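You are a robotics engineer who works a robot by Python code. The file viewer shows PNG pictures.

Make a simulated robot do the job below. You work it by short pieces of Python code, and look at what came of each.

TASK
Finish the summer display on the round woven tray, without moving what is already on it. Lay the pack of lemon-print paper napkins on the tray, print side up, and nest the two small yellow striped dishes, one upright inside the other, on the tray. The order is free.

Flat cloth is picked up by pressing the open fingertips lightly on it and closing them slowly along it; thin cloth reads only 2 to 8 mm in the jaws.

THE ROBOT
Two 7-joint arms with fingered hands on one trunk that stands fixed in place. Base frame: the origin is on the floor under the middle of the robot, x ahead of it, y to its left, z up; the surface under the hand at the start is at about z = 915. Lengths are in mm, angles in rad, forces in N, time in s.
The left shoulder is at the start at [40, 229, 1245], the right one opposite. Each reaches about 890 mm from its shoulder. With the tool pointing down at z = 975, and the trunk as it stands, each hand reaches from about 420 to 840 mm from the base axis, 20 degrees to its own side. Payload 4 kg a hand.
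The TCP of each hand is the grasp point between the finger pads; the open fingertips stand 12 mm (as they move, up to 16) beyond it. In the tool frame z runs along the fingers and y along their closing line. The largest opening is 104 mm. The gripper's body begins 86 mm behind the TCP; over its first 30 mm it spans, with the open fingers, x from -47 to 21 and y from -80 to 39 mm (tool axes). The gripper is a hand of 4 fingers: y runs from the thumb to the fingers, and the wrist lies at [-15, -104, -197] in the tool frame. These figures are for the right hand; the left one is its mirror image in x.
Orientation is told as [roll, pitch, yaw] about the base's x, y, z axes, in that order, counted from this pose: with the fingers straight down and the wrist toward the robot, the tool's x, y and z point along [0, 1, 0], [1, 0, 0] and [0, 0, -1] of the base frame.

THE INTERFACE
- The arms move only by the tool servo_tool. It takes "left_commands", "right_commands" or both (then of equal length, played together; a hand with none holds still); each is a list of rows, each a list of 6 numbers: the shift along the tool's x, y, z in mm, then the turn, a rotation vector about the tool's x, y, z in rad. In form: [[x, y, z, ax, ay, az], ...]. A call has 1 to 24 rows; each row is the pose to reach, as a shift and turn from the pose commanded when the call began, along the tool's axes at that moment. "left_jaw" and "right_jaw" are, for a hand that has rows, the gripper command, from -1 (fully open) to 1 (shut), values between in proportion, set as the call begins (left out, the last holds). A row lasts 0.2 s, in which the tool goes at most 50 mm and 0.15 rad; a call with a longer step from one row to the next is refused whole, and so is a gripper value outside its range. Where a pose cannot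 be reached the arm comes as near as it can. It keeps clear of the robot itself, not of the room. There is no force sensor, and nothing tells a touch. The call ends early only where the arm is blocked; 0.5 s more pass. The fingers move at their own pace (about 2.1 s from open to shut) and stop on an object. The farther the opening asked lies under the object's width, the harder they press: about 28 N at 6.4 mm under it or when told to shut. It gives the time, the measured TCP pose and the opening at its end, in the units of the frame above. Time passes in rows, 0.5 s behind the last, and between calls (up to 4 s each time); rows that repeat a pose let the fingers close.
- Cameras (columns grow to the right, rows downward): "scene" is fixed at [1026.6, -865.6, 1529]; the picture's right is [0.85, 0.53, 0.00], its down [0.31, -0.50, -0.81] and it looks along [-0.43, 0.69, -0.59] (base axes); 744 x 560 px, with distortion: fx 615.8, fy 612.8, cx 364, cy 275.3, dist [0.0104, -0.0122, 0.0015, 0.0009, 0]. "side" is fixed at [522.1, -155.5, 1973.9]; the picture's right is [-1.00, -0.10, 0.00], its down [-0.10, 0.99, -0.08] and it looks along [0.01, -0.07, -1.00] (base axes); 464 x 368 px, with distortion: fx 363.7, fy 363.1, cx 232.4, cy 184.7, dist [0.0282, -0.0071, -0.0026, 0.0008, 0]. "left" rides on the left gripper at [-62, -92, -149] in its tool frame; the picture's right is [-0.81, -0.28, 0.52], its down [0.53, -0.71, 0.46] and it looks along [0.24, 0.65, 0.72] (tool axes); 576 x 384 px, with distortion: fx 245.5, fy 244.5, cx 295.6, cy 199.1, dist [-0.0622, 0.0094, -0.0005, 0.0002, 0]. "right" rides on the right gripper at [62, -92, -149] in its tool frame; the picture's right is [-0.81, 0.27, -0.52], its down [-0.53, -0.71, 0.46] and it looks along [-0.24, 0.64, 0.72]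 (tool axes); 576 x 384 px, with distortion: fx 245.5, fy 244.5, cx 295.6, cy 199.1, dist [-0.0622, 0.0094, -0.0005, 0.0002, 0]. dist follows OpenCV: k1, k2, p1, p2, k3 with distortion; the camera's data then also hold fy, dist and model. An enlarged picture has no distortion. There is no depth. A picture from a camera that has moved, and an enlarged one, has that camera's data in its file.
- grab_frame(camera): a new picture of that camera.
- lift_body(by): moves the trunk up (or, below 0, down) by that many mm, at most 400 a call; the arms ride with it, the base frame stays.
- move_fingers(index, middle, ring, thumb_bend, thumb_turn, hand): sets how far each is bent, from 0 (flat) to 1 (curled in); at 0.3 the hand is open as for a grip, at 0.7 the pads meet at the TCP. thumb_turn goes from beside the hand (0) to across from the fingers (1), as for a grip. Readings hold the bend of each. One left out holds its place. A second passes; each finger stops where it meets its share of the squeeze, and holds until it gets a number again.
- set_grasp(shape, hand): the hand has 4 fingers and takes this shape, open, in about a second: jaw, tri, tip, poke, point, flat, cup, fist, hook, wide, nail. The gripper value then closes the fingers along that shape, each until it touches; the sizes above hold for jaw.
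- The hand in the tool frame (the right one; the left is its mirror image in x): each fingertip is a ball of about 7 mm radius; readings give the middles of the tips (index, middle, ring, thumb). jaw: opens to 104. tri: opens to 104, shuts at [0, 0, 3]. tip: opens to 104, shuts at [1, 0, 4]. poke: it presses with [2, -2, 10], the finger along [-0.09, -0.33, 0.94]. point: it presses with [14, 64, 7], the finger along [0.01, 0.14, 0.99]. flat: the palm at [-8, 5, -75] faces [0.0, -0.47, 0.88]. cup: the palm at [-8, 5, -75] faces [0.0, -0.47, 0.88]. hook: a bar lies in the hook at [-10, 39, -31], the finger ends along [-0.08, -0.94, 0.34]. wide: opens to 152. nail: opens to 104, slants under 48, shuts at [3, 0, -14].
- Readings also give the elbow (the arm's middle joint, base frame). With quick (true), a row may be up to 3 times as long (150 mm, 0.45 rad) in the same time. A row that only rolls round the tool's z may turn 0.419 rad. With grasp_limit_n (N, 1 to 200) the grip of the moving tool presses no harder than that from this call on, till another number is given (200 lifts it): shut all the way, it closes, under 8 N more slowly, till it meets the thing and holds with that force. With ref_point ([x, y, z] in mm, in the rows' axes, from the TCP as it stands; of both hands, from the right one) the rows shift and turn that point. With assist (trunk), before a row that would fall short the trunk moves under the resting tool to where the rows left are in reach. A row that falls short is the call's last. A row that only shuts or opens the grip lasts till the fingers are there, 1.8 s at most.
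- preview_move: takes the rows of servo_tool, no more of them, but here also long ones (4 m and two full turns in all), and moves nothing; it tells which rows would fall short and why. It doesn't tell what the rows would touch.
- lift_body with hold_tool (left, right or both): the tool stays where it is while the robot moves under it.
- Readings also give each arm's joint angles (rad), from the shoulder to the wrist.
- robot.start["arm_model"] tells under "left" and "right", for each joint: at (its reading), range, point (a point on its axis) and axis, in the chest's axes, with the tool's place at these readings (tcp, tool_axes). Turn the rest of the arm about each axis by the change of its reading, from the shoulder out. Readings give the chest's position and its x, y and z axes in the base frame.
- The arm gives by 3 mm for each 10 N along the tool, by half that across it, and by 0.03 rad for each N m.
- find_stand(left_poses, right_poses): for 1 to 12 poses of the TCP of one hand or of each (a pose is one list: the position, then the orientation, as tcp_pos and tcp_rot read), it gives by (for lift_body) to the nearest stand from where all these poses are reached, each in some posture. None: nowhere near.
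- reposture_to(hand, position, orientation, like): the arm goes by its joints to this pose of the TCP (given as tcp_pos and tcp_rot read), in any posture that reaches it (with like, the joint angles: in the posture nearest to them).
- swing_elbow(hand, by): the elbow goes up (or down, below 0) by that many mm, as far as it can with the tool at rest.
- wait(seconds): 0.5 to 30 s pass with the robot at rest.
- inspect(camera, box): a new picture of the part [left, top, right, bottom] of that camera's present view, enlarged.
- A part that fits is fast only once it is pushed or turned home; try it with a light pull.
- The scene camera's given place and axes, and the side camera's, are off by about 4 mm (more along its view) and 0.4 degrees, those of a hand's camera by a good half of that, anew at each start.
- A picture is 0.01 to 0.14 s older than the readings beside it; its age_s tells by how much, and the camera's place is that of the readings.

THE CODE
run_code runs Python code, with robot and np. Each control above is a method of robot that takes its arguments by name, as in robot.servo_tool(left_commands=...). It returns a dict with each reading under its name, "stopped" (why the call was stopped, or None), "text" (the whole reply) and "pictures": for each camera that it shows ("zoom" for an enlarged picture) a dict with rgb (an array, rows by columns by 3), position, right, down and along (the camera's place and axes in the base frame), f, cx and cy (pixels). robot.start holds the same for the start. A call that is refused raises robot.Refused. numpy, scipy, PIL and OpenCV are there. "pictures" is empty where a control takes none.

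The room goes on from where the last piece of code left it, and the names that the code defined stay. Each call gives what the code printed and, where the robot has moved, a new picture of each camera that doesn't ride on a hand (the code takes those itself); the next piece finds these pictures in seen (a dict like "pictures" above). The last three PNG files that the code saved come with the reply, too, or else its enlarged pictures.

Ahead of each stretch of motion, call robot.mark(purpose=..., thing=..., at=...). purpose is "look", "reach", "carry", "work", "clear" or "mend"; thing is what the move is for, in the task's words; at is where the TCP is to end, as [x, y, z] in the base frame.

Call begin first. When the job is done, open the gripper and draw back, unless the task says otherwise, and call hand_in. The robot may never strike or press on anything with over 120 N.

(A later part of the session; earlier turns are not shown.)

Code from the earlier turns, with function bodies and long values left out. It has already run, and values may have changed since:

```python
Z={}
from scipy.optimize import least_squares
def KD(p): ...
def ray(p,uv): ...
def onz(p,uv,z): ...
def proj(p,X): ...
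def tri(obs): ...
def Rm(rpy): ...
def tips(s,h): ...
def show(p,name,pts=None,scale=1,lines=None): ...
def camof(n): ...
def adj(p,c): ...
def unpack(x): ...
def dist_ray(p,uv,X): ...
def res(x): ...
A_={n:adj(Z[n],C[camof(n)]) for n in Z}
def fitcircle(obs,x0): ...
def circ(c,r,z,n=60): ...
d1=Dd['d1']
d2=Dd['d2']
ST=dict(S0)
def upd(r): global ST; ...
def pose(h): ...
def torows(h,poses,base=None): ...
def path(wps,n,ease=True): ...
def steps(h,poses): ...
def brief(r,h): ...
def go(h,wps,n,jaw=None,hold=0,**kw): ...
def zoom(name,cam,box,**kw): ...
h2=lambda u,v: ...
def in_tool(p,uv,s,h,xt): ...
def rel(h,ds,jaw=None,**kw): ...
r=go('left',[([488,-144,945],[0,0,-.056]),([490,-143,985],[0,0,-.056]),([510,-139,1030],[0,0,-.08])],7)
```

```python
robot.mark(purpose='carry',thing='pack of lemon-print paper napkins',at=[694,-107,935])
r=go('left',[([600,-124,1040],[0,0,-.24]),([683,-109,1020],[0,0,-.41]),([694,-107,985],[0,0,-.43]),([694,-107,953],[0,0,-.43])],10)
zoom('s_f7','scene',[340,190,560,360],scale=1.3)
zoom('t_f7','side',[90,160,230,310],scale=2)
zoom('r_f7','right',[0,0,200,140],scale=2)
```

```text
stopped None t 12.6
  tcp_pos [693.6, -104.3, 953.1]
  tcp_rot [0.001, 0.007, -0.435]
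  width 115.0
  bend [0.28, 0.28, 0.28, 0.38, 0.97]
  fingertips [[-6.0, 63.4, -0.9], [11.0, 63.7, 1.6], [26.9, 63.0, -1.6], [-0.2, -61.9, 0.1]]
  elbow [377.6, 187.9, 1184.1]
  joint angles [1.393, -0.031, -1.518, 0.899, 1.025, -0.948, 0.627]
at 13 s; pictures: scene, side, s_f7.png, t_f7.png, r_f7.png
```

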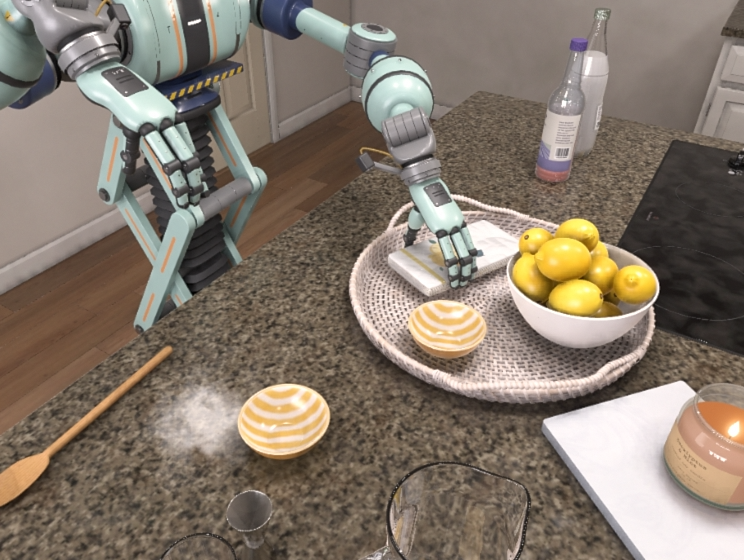

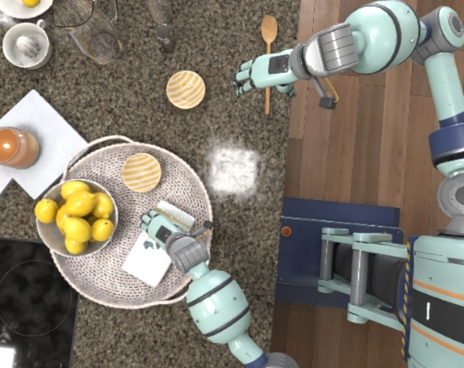

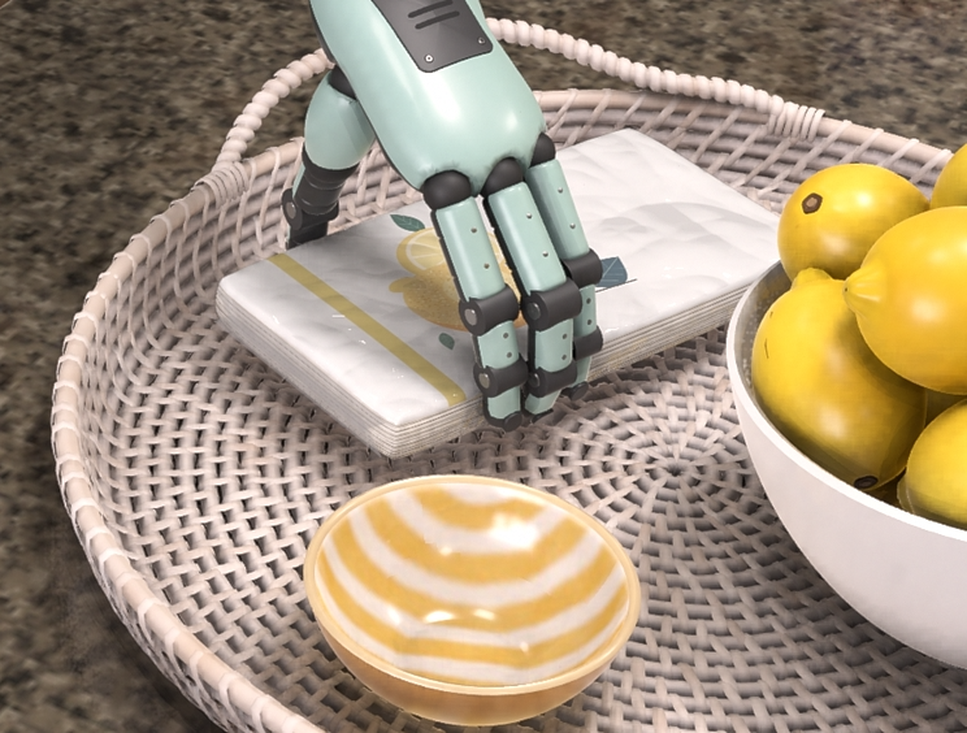

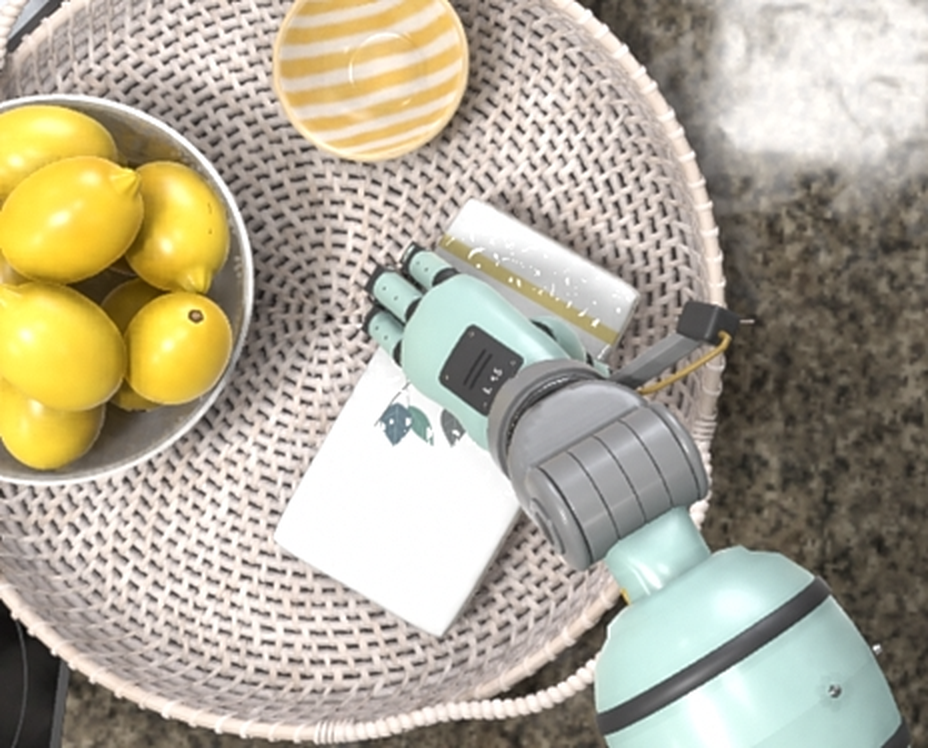

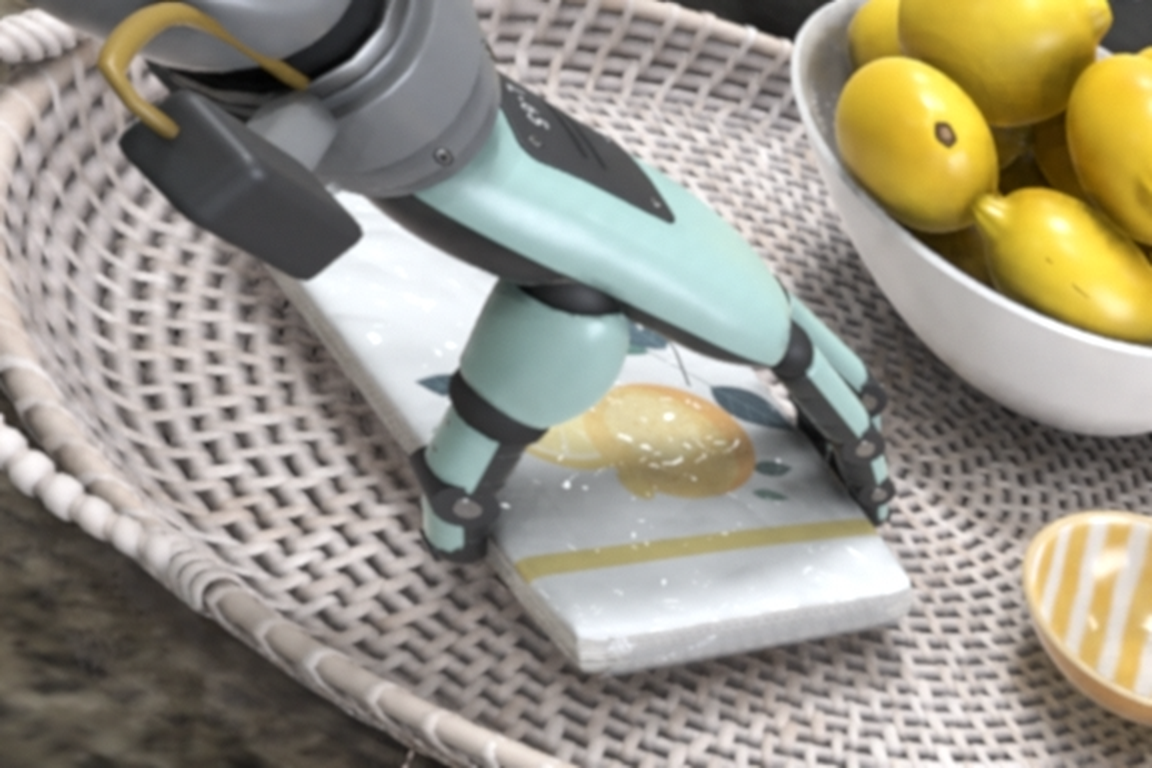

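```python
h13=lambda u,v:((u+.5)/1.3-.5,(v+.5)/1.3-.5)
print('weave centre',tri([(A_['s_f7'],h13(674,470)),(A_['t_f7'],h2(331,320)),(A_['r_gap'],(660/1.5,97/1.5))]))
print('C',tri([(A_['s_f7'],h13(628,128)),(A_['t_f7'],h2(440,634))]))
print('A',tri([(A_['s_f7'],h13(393,424)),(A_['t_f7'],h2(470,200))]))
print('B',tri([(A_['s_f7'],h13(218,282)),(A_['t_f7'],h2(638,293))]))
```

```text
weave centre (array([802.5, -92.7, 924.7]), [2.1, 1.0, 2.8])
C (array([712.2,  68.5, 960.5]), [0.8, 0.8])
A (array([ 721.9, -169.7,  960.9]), [0.8, 0.8])
B (array([ 624. , -126.7,  962.2]), [0.2, 0.2])
at 13 s; pictures: none, as the robot has not moved
```

```python
r=rel('left',[(0,0,-8),(0,0,-14),(0,0,-18.5)])
zoom('s_f8','scene',[340,190,560,360],scale=1.3)
zoom('r_f8','right',[0,0,200,140],scale=2)
```

```text
stopped None t 13.6
  tcp_pos [692.4, -104.8, 936.6]
  tcp_rot [0.002, 0.005, -0.435]
  width 115.0
  bend [0.28, 0.28, 0.28, 0.38, 0.97]
  fingertips [[-6.0, 63.4, -0.9], [11.0, 63.7, 1.6], [26.9, 63.0, -1.6], [-0.2, -61.9, 0.1]]
  elbow [376.5, 181.8, 1175.1]
  joint angles [1.365, -0.042, -1.524, 0.876, 1.005, -0.922, 0.625]
at 14 s; pictures: scene, side, s_f8.png, r_f8.png
```

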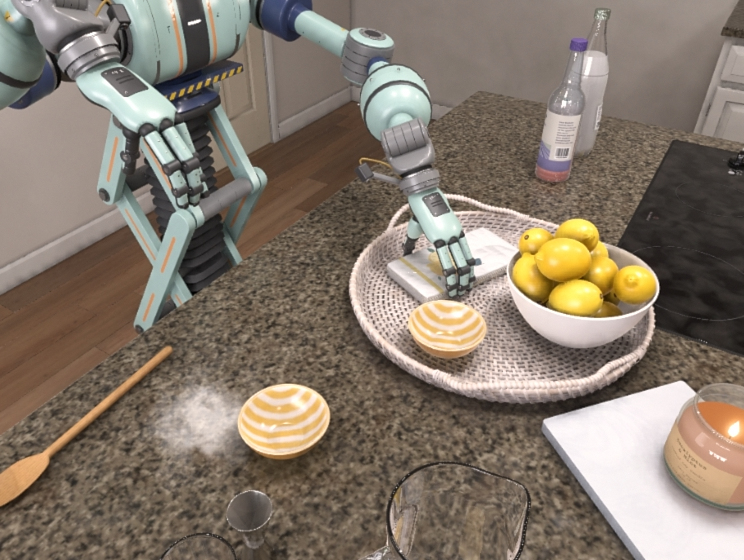

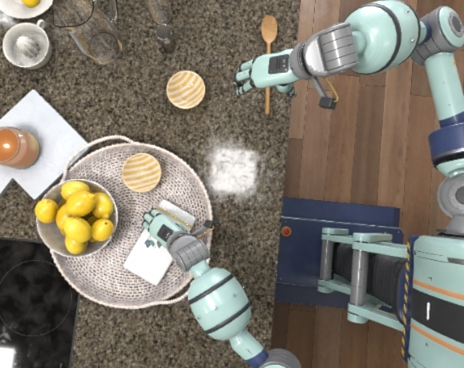

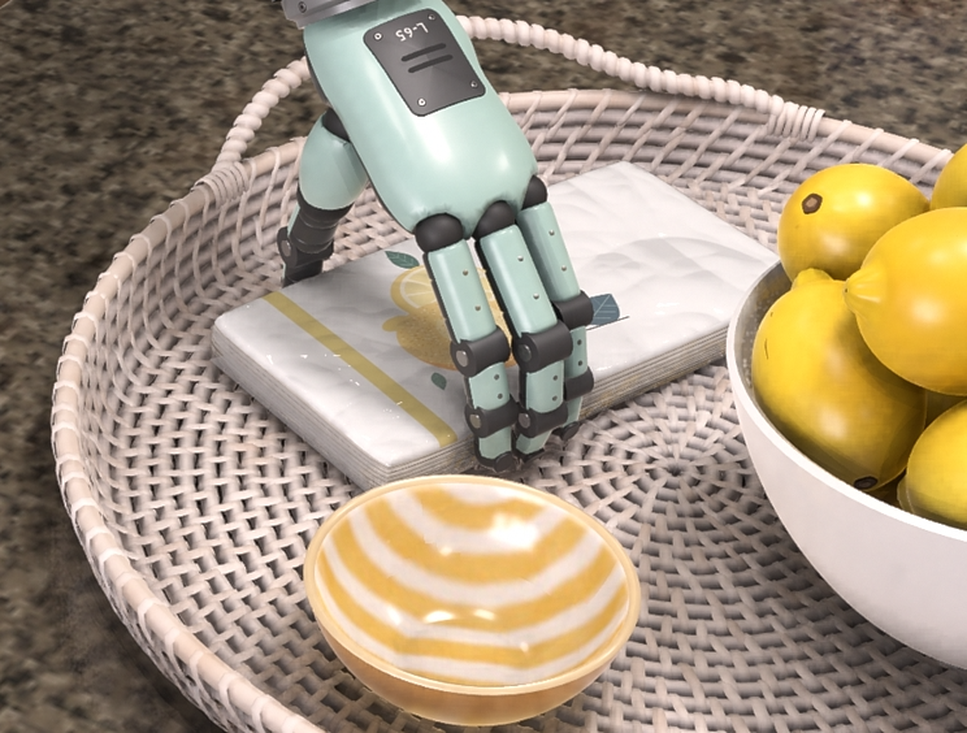

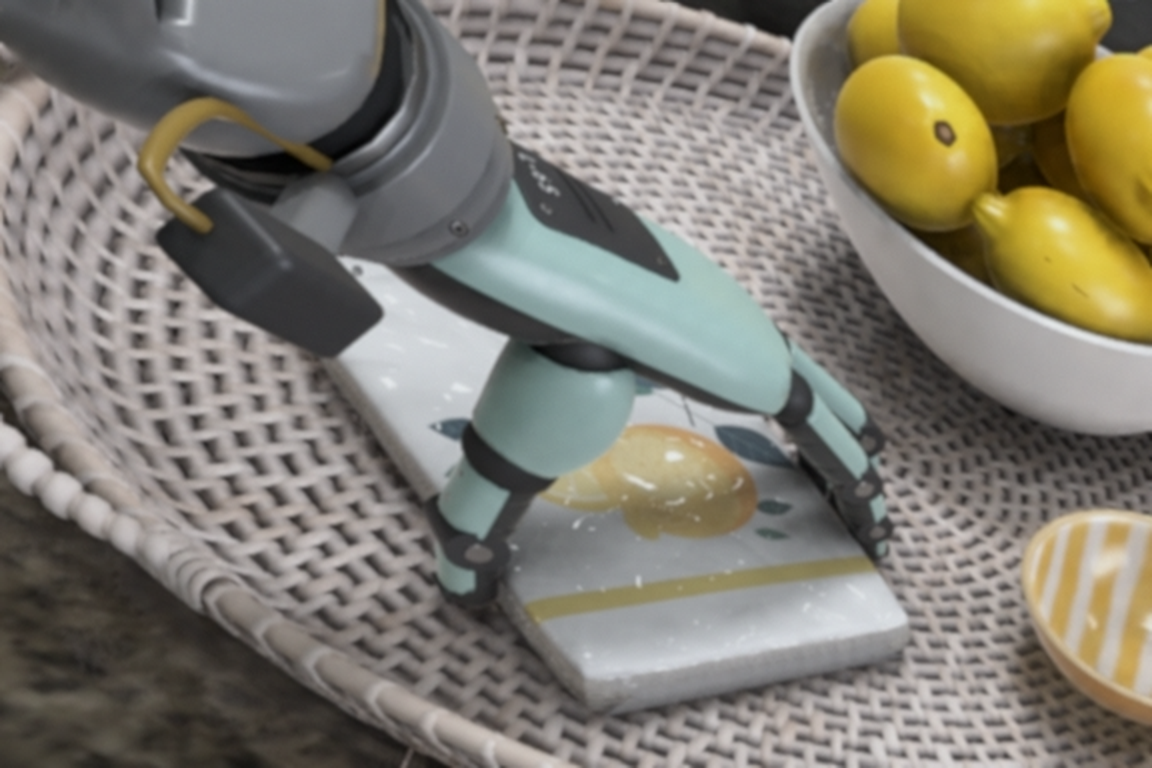

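```python
robot.mark(purpose='clear',thing='pack of lemon-print paper napkins',at=[590,40,1130])
r=rel('left',[(0,0,0)],jaw=-.8)
r=go('left',[([690,-103,990],[0,0,-.43]),([665,-65,1070],[0,0,-.36]),([590,40,1130],[0,0,-.2])],9)
zoom('s_f9','scene',[340,190,560,360],scale=1.3,lines=[circ(d2,55,d2[2])])
zoom('t_all','side',[20,10,300,250],scale=2,lines=[circ(d2,55,d2[2]),circ(d1,55,d1[2])])
```

```text
stopped None t 15.2
  tcp_pos [692.4, -104.4, 936.5]
  tcp_rot [0.002, 0.007, -0.435]
  width 137.1
  bend [0.2, 0.21, 0.19, 0.0, 1.0]
  fingertips [[-5.4, 74.7, -8.4], [11.6, 74.7, -7.3], [27.5, 76.2, -10.9], [0.1, -77.0, -8.7]]
  elbow [376.5, 181.8, 1175.1]
  joint angles [1.365, -0.042, -1.524, 0.876, 1.005, -0.923, 0.625]
stopped None t 17.6
  tcp_pos [590.3, 39.8, 1127.3]
  tcp_rot [0.0, -0.006, -0.195]
  width 137.2
  bend [0.2, 0.21, 0.18, 0.0, 1.0]
  fingertips [[-5.9, 75.2, -7.5], [11.6, 74.7, -7.3], [27.5, 76.2, -10.9], [0.1, -77.0, -8.7]]
  elbow [357.2, 364.4, 1272.2]
  joint angles [1.644, 0.487, -1.408, 1.765, 1.086, -1.435, 1.082]
at 18 s; pictures: scene, side, s_f9.png, t_all.png
```

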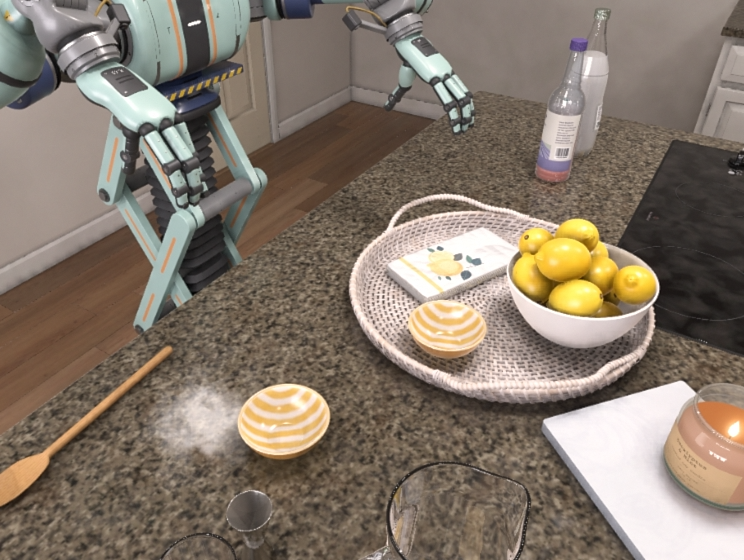

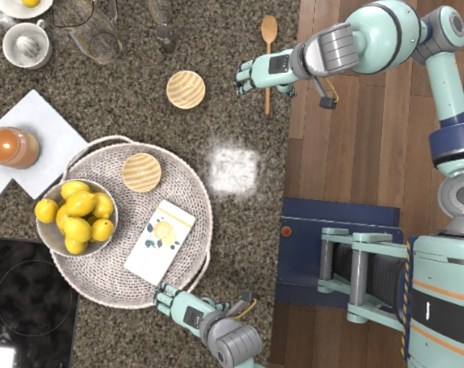

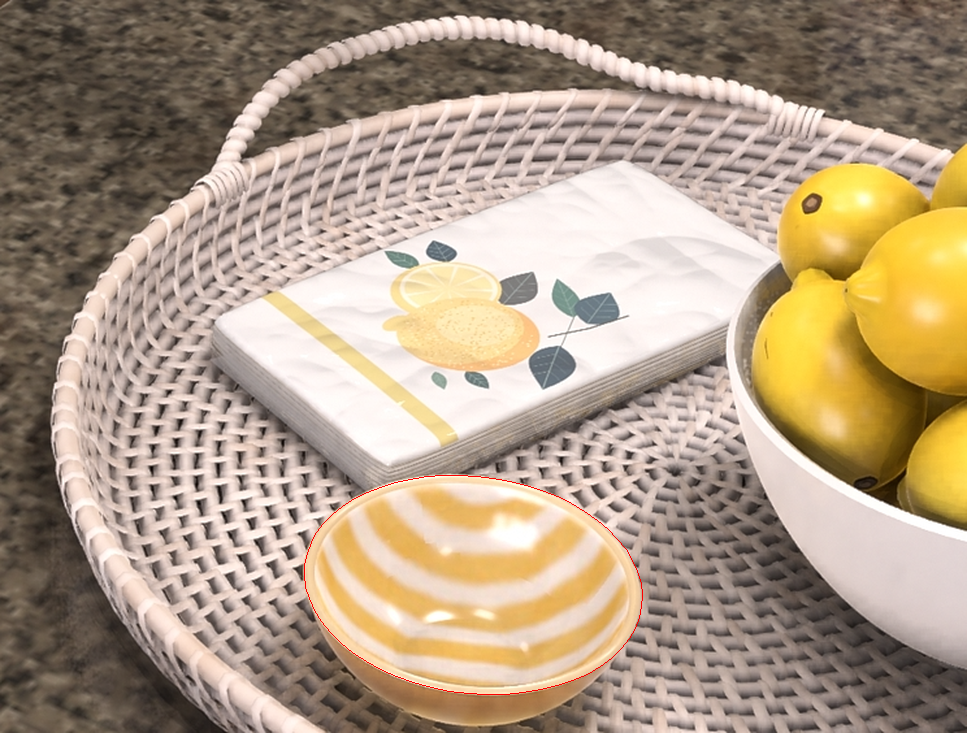

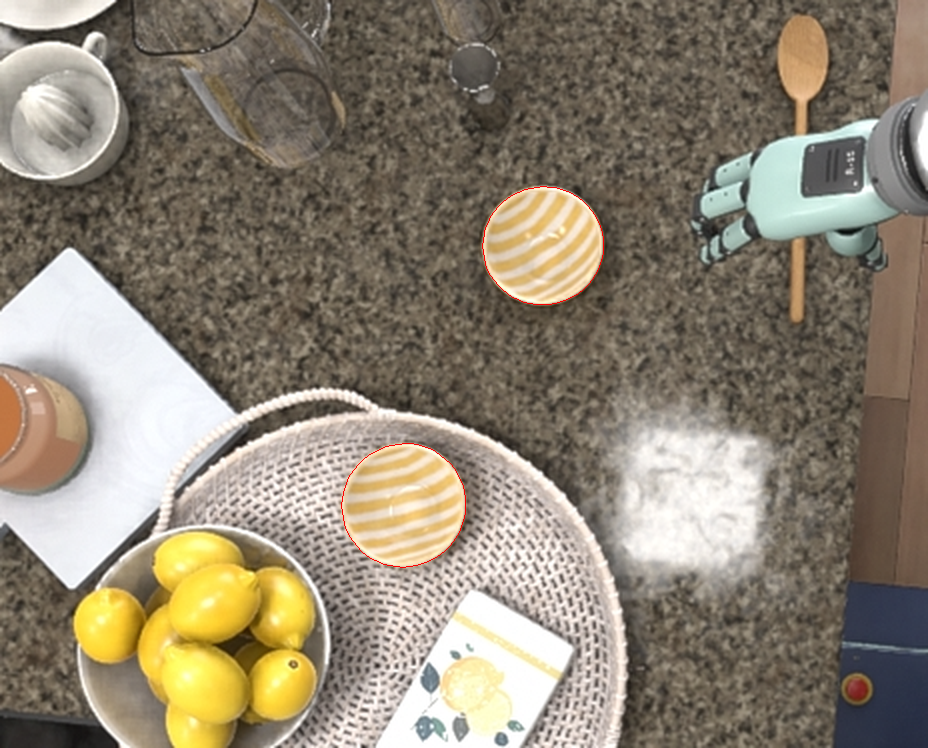

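```python
YW=-.15
ex=np.array([-np.sin(YW),np.cos(YW),0])
g=d1+5*ex
robot.mark(purpose='reach',thing='small yellow striped dish on the counter',at=[float(g[0]),float(g[1]),954])
r=robot.set_grasp(shape='wide',hand='right'); brief(r,'right')
r=go('right',[([655,-476,1065],[0,0,-.13]),([g[0],g[1],992],[0,0,YW])],10,jaw=-.76)
print(tips(ST,'right'))
zoom('s_g1','scene',[180,290,380,480],scale=1.3,lines=[circ(d1,55,d1[2])],pts=tips(ST,'right'))
zoom('t_g1','side',[140,45,250,135],scale=2,lines=[circ(d1,55,d1[2])],pts=tips(ST,'right'))
zoom('r_g1','right',[150,120,400,384],scale=2,lines=[circ(d1,55,d1[2])],pts=tips(ST,'right'))
```

```text
stopped None t 18.5
  tcp_pos [474.4, -425.0, 1189.2]
  tcp_rot [-0.005, 0.008, 0.002]
  width 150.9
  bend [0.14, 0.17, 0.14, 0.0, 1.0]
  fingertips [[6.4, 81.8, -13.4], [-10.7, 81.5, -11.2], [-27.6, 81.6, -15.0], [0.3, -83.3, -14.4]]
  elbow [116.3, -564.6, 1222.4]
  joint angles [0.953, 1.382, -0.396, 2.005, 1.368, -1.567, 0.494]
stopped None t 21.1
  tcp_pos [688.7, -484.7, 992.0]
  tcp_rot [-0.005, 0.0, -0.145]
  width 133.4
  bend [0.21, 0.22, 0.2, 0.0, 1.0]
  fingertips [[5.6, 74.2, -7.3], [-10.3, 74.0, -5.9], [-27.4, 75.5, -9.0], [-1.0, -74.0, -6.7]]
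  elbow [258.1, -471.0, 1129.8]
  joint angles [1.0, 0.838, -0.625, 1.141, 0.88, -1.183, 0.201]
[[ 762.9 -489.8  999.3]
 [ 760.4 -505.6  998. ]
 [ 759.5 -522.7 1001.1]
 [ 615.3 -475.   998.7]]
at 21 s; pictures: scene, side, s_g1.png, t_g1.png, r_g1.png
```

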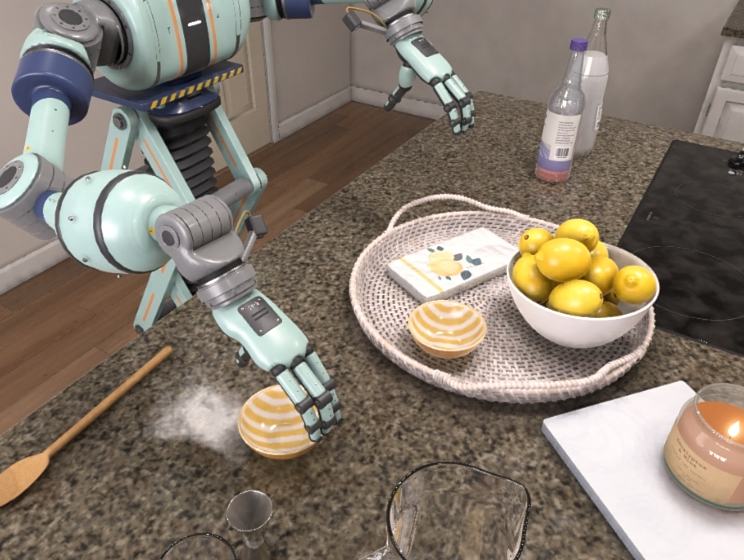

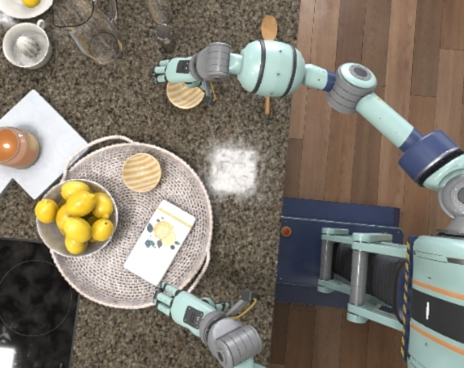

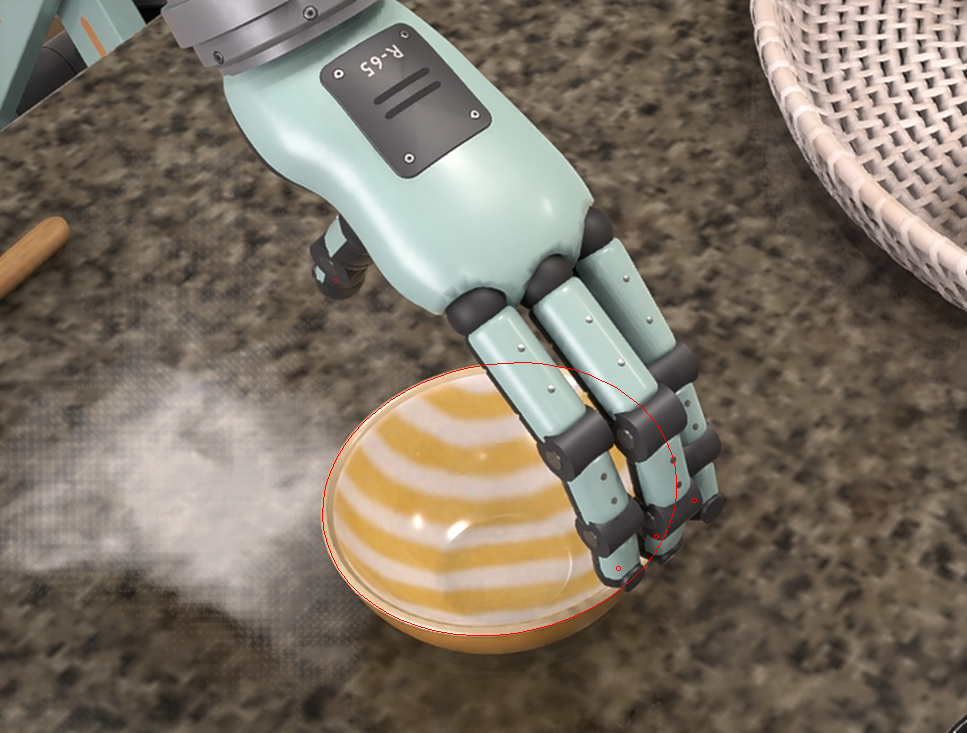

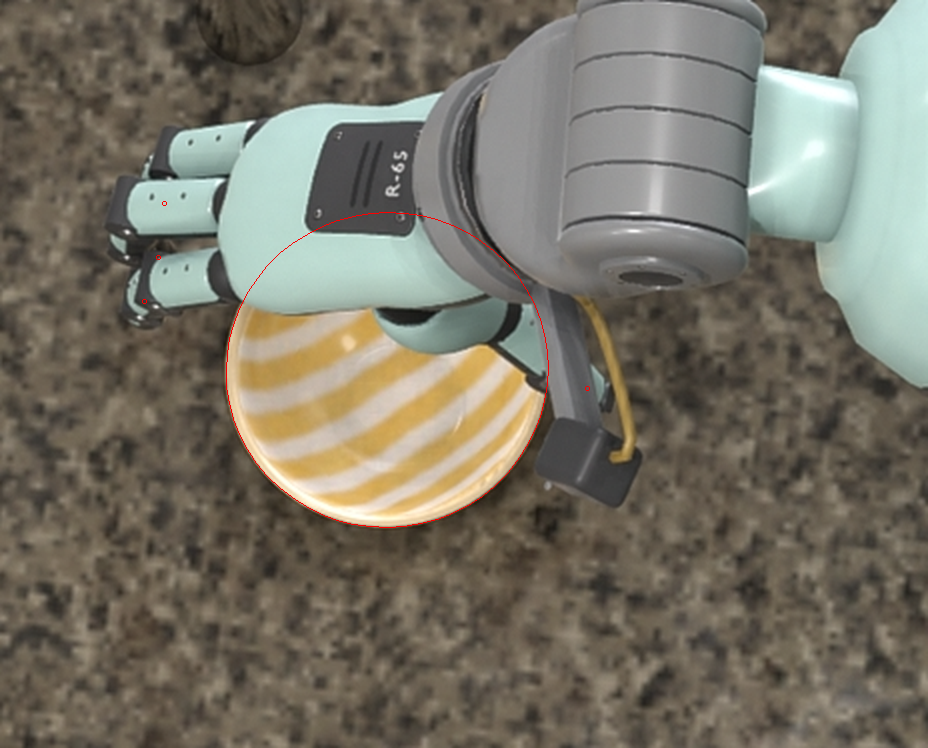

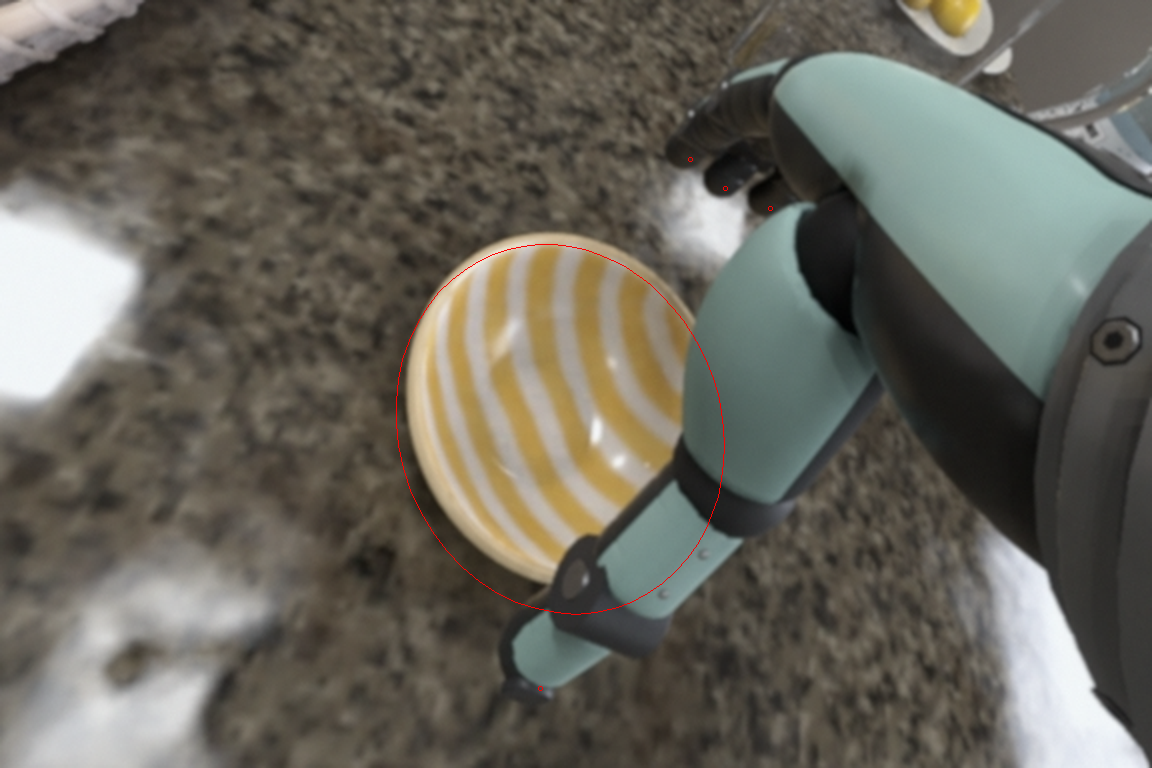

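```python
p=zoom('r_g2','right',[150,120,400,384],scale=2,lines=[circ(d1,55,d1[2])],pts=tips(ST,'right'))
print(p['position'],p['age_s'],Z['r_g1']['position'],Z['r_g1']['age_s'], pose('right')[0]+Rm(pose('right')[1])@np.array([62,-92,-149]))
pp=[(408,380),(425,305),(480,249),(550,233),(620,251),(690,312),(430,490),(490,555),(545,583)]
def fitz(p,pp,r=55,x0=(688,-488,957)):
    s=least_squares(lambda x:[np.linalg.norm(onz(p,uv,x[2])[:2]-x[:2])-r for uv in pp],x0); return s.x,s.fun
print(fitz(A_['r_g1'],[h2(*uv) for uv in pp]))
for n,uv,i in [('idx',(686,150),0),('mid',(724,178),1),('th',(528,660),3)]:
    print(n,dist_ray(A_['r_g1'],h2(*uv),tips(ST,'right')[i]))
```

```text
[ 609.7 -409.6 1141. ] 0.03 [ 609.7 -409.6 1141. ] 0.03 [ 606.7 -409.3 1140.7]
(array([ 694.7, -489.4,  955.9]), array([-0.5,  0.5,  0.3, -0.4, -0.4,  0.4,  0.4, -0.3, -0. ]))
idx [1.4 3. ]
mid [0.4 3.4]
th [2.7 4.1]
at 21 s; pictures: r_g2.png
```

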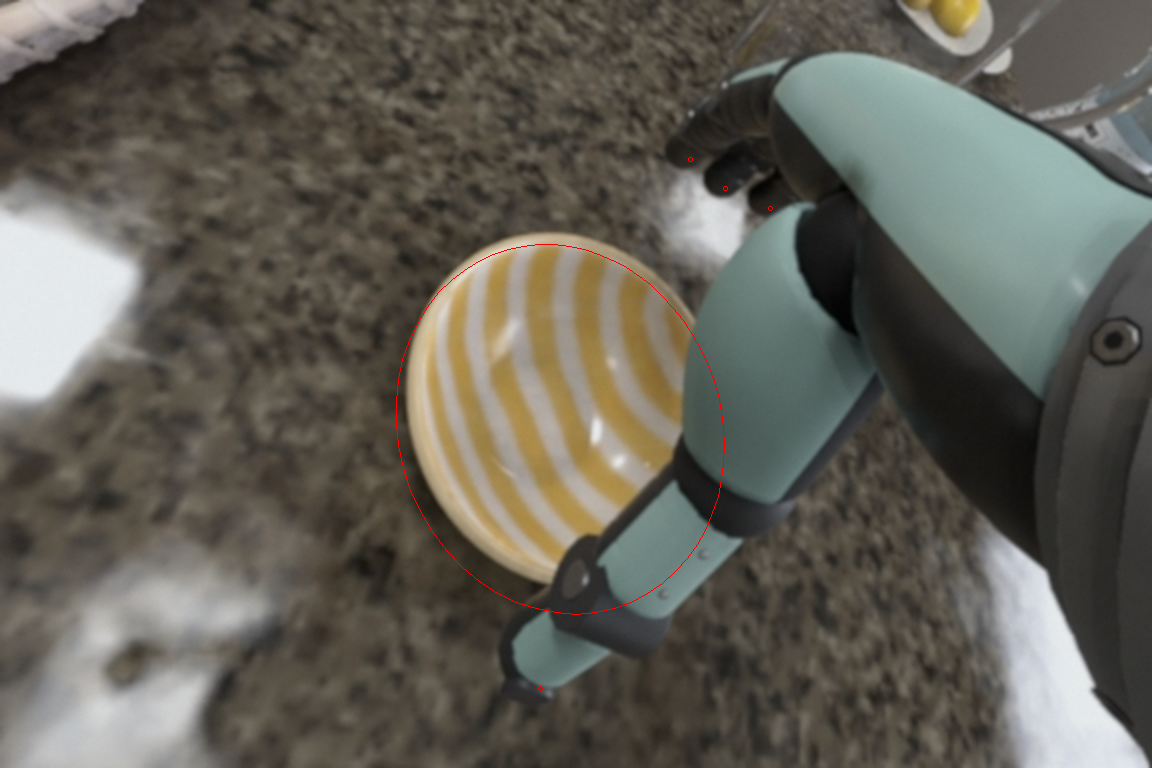

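```python
r=rel('right',[(.5,0,-12),(1,0,-25),(1,0,-34),(1,0,-38.5)])
r=rel('right',[(0,0,0)],jaw=1,grasp_limit_n=14)
print(tips(ST,'right'))
zoom('s_g3','scene',[180,310,380,490],scale=1.3,lines=[circ(d1,55,d1[2])],pts=tips(ST,'right'))
zoom('r_g3','right',[150,120,400,384],scale=2)
```

```text
stopped None t 23.2
  tcp_pos [691.3, -485.7, 952.7]
  tcp_rot [-0.004, 0.0, -0.147]
  width 133.4
  bend [0.21, 0.22, 0.2, 0.0, 1.0]
  fingertips [[5.6, 74.2, -7.3], [-10.3, 74.0, -5.9], [-27.4, 75.5, -9.0], [-1.0, -74.0, -6.7]]
  elbow [258.0, -468.9, 1117.5]
  joint angles [0.946, 0.817, -0.625, 1.101, 0.866, -1.107, 0.19]
stopped None t 24.9
  tcp_pos [691.8, -485.2, 953.2]
  tcp_rot [-0.004, 0.0, -0.145]
  width 103.3
  bend [0.31, 0.33, 0.36, 0.22, 0.97]
  fingertips [[6.1, 57.7, 2.9], [-11.5, 54.9, 4.1], [-27.1, 51.5, 0.3], [-0.2, -66.2, -0.8]]
  elbow [256.9, -467.3, 1115.6]
  joint angles [0.948, 0.817, -0.625, 1.101, 0.866, -1.107, 0.19]
[[ 749.8 -487.5  950.3]
 [ 744.5 -504.5  949.1]
 [ 738.8 -519.5  953. ]
 [ 626.3 -475.8  954. ]]
at 25 s; pictures: scene, side, s_g3.png, r_g3.png
```

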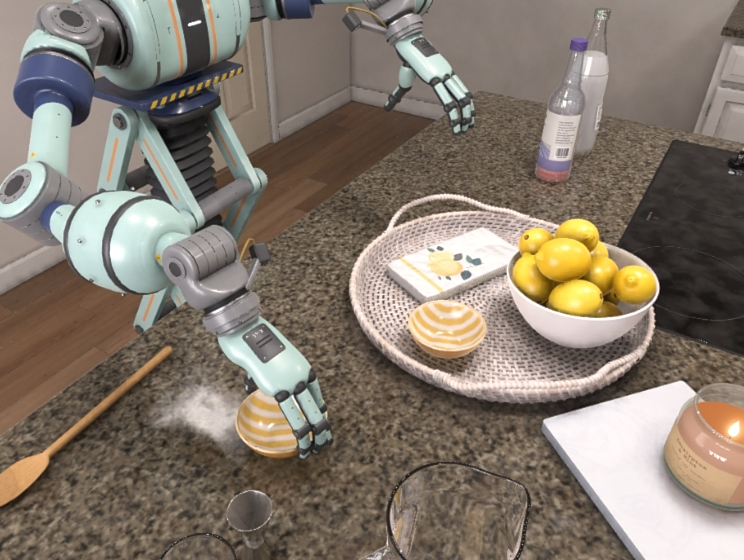

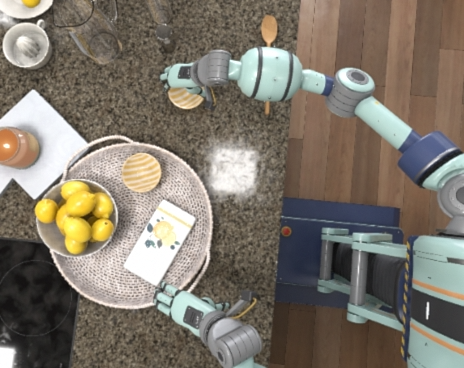

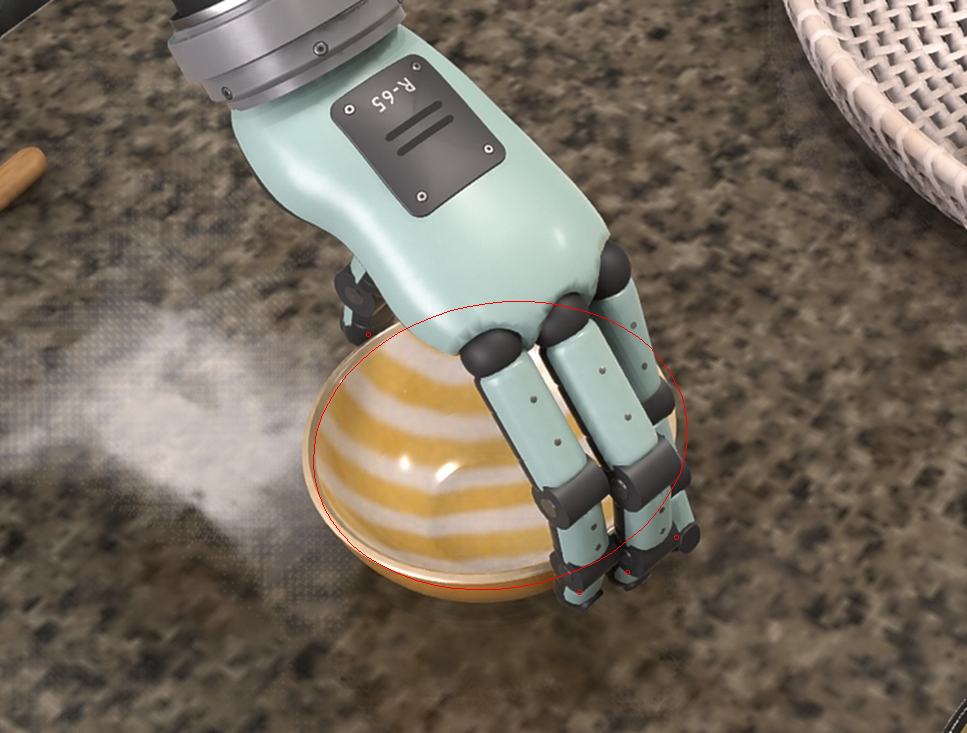

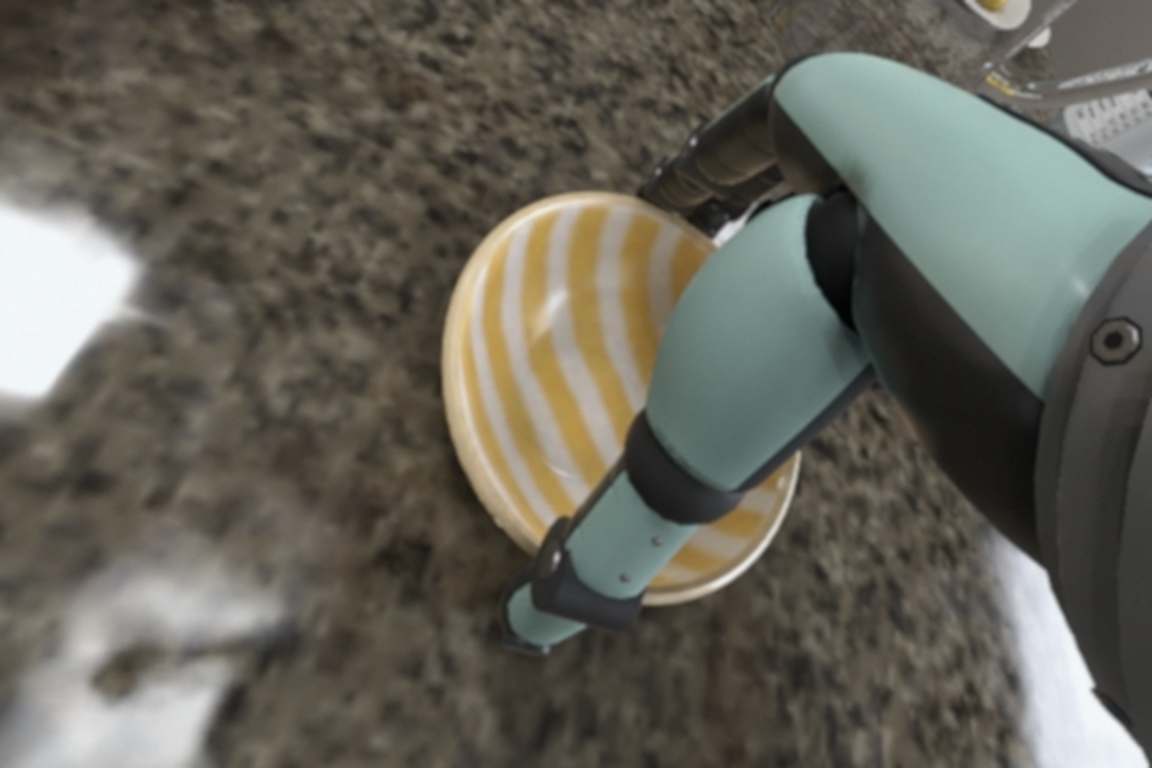

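```python
robot.mark(purpose='carry',thing='small yellow striped dish',at=[788,-236,977])
r=go('right',[([692,-485,975],[0,0,YW]),([696,-476,1010],[0,0,YW])],4)
zoom('s_g4','scene',[190,270,390,460],scale=1.3)
zoom('r_g4','right',[150,120,400,384],scale=2)
zoom('t_g4','side',[135,45,235,130],scale=2)
```

```text
stopped None t 26.2
  tcp_pos [694.9, -475.5, 1010.3]
  tcp_rot [0.002, -0.004, -0.154]
  width 101.6
  bend [0.32, 0.33, 0.36, 0.3, 0.97]
  fingertips [[5.8, 57.4, 3.7], [-11.7, 55.1, 3.5], [-27.8, 52.1, 0.0], [0.1, -62.6, -0.1]]
  elbow [264.2, -470.2, 1140.8]
  joint angles [1.033, 0.829, -0.639, 1.152, 0.871, -1.21, 0.23]
at 26 s; pictures: scene, side, s_g4.png, r_g4.png, t_g4.png
```

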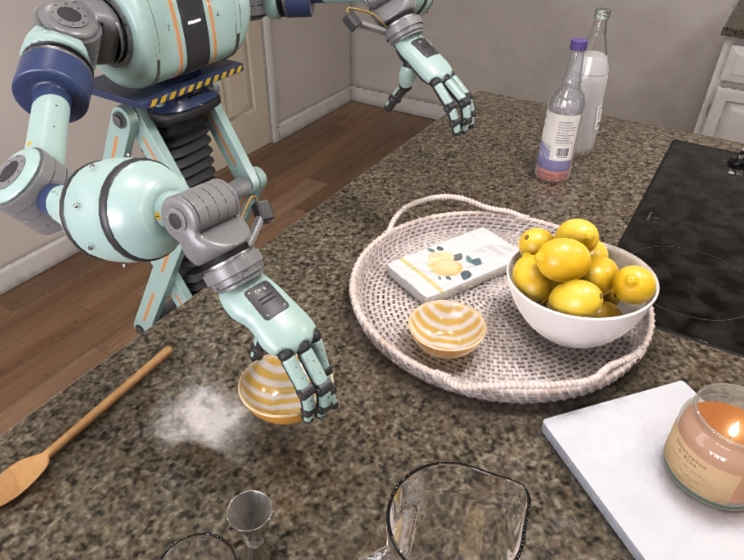

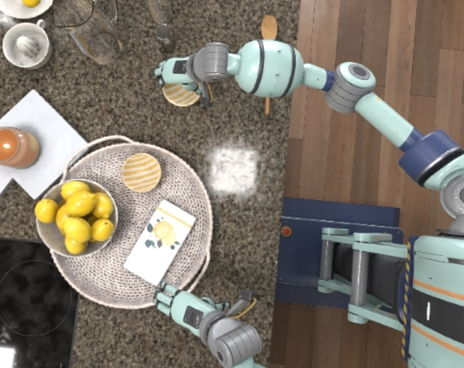

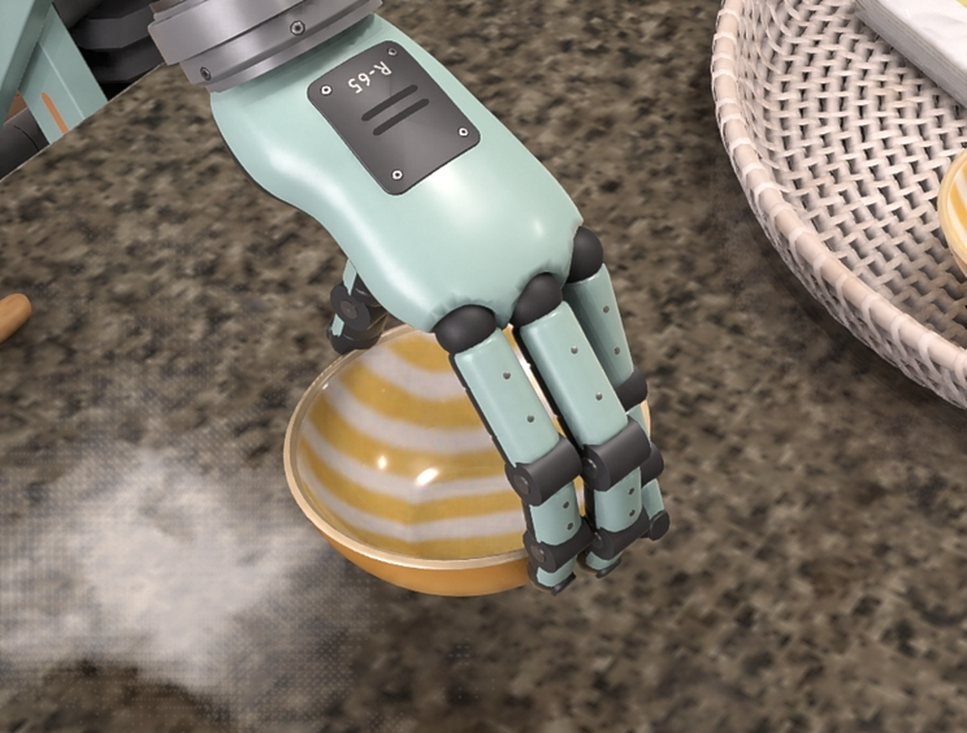

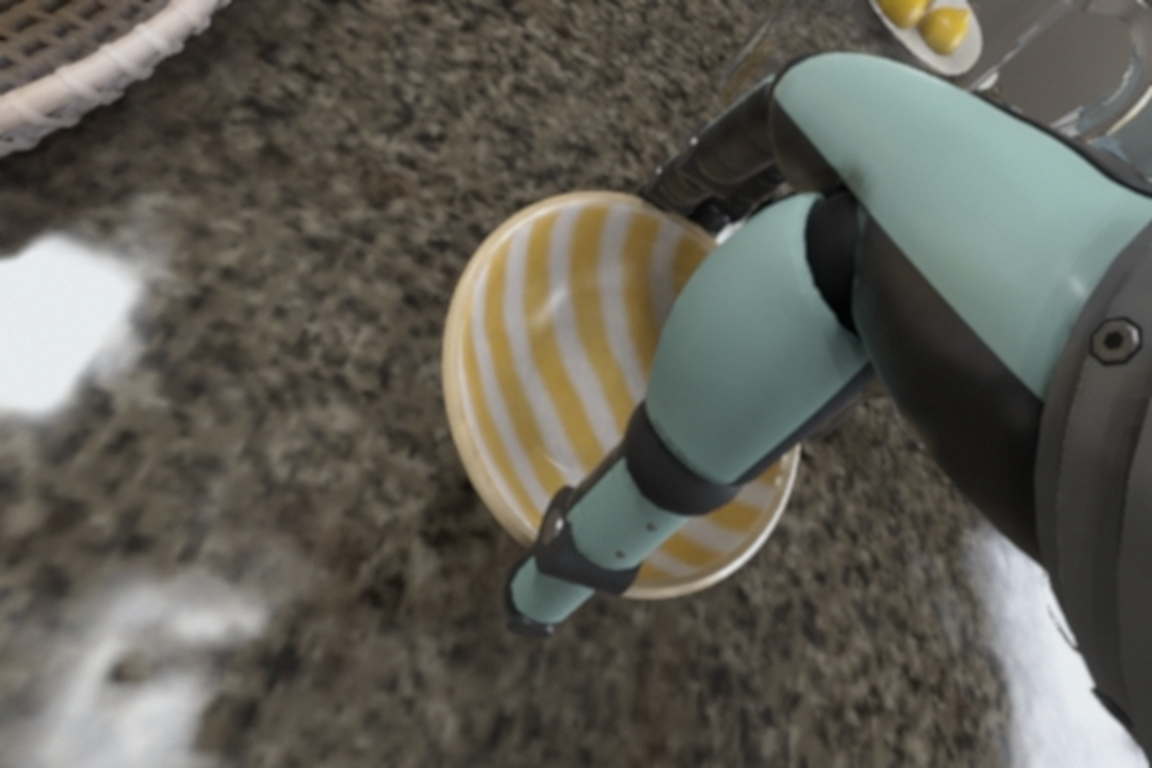

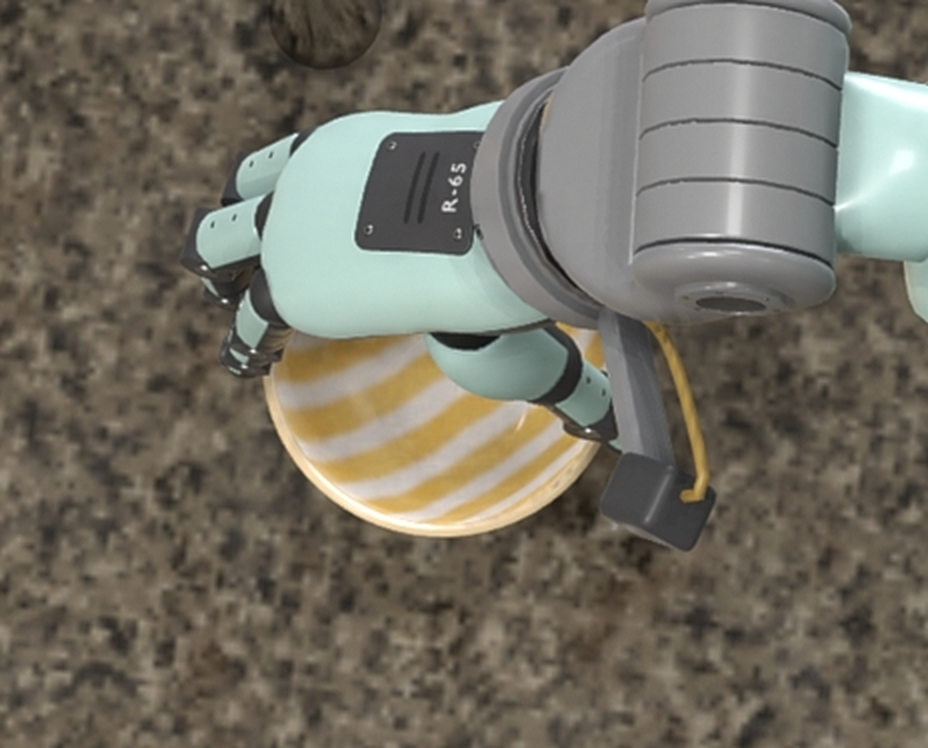

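```python
def fitrim(obs,x0,r=55):
    def f(x):
        n=np.array([x[3],x[4],1.]);n/=np.linalg.norm(n);out=[]
        for p,uvs in obs:
            for uv in uvs:
                o,d=ray(p,uv);X=o+d*((x[:3]-o)@n)/(d@n);out.append(np.linalg.norm(X-x[:3])-r)
        return out
    s=least_squares(f,np.r_[x0,0,0]);return s.x,s.fun
def circ3(x,r=55,dz=0):
    n=np.array([x[3],x[4],1.]);n/=np.linalg.norm(n);a=np.cross([0,1,0],n);a/=np.linalg.norm(a);b=np.cross(n,a)
    t=np.linspace(0,2*np.pi,73);return x[:3]+dz*n+r*(np.outer(np.cos(t),a)+np.outer(np.sin(t),b))
ob=[(A_['s_g4'],[h13(*u) for u in [(283,455),(297,405),(335,361),(400,326),(300,510),(345,548),(430,569),(500,564),(650,420)]]),
    (A_['t_g4'],[h2(*u) for u in [(264,385),(285,450),(340,505),(450,537),(540,510),(597,450)]])]
x,f=fitrim(ob,[690,-480,1012]);print(x[:3],np.round(x[3:],3).tolist(),f)
T=tips(ST,'right');n=np.array([x[3],x[4],1.]);n/=np.linalg.norm(n)
for t in T:
    v=t-x[:3];print('h',round(v@n,1),'r',round(np.linalg.norm(v-n*(v@n)),1))
zoom('s_g5','scene',[235,330,295,385],scale=1.3,pts=T,lines=[circ3(x)])
zoom('l_g5','left',[400,0,576,200],scale=2)
zoom('r_g5','right',[235,250,325,340],scale=2)
```

```text
[ 688.9 -480.4 1010.1] [-0.027, 0.012] [ 0.2  0.2  0.2 -0.1  0.5  0.4 -0.2 -0.1 -0.1  0.2  0.8  0.1  0.2  0.3
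 -0.3]
h -5.0 r 63.5
h -4.9 r 60.4
h -1.5 r 61.3
h 1.7 r 57.7
at 26 s; pictures: s_g5.png, l_g5.png, r_g5.png
```

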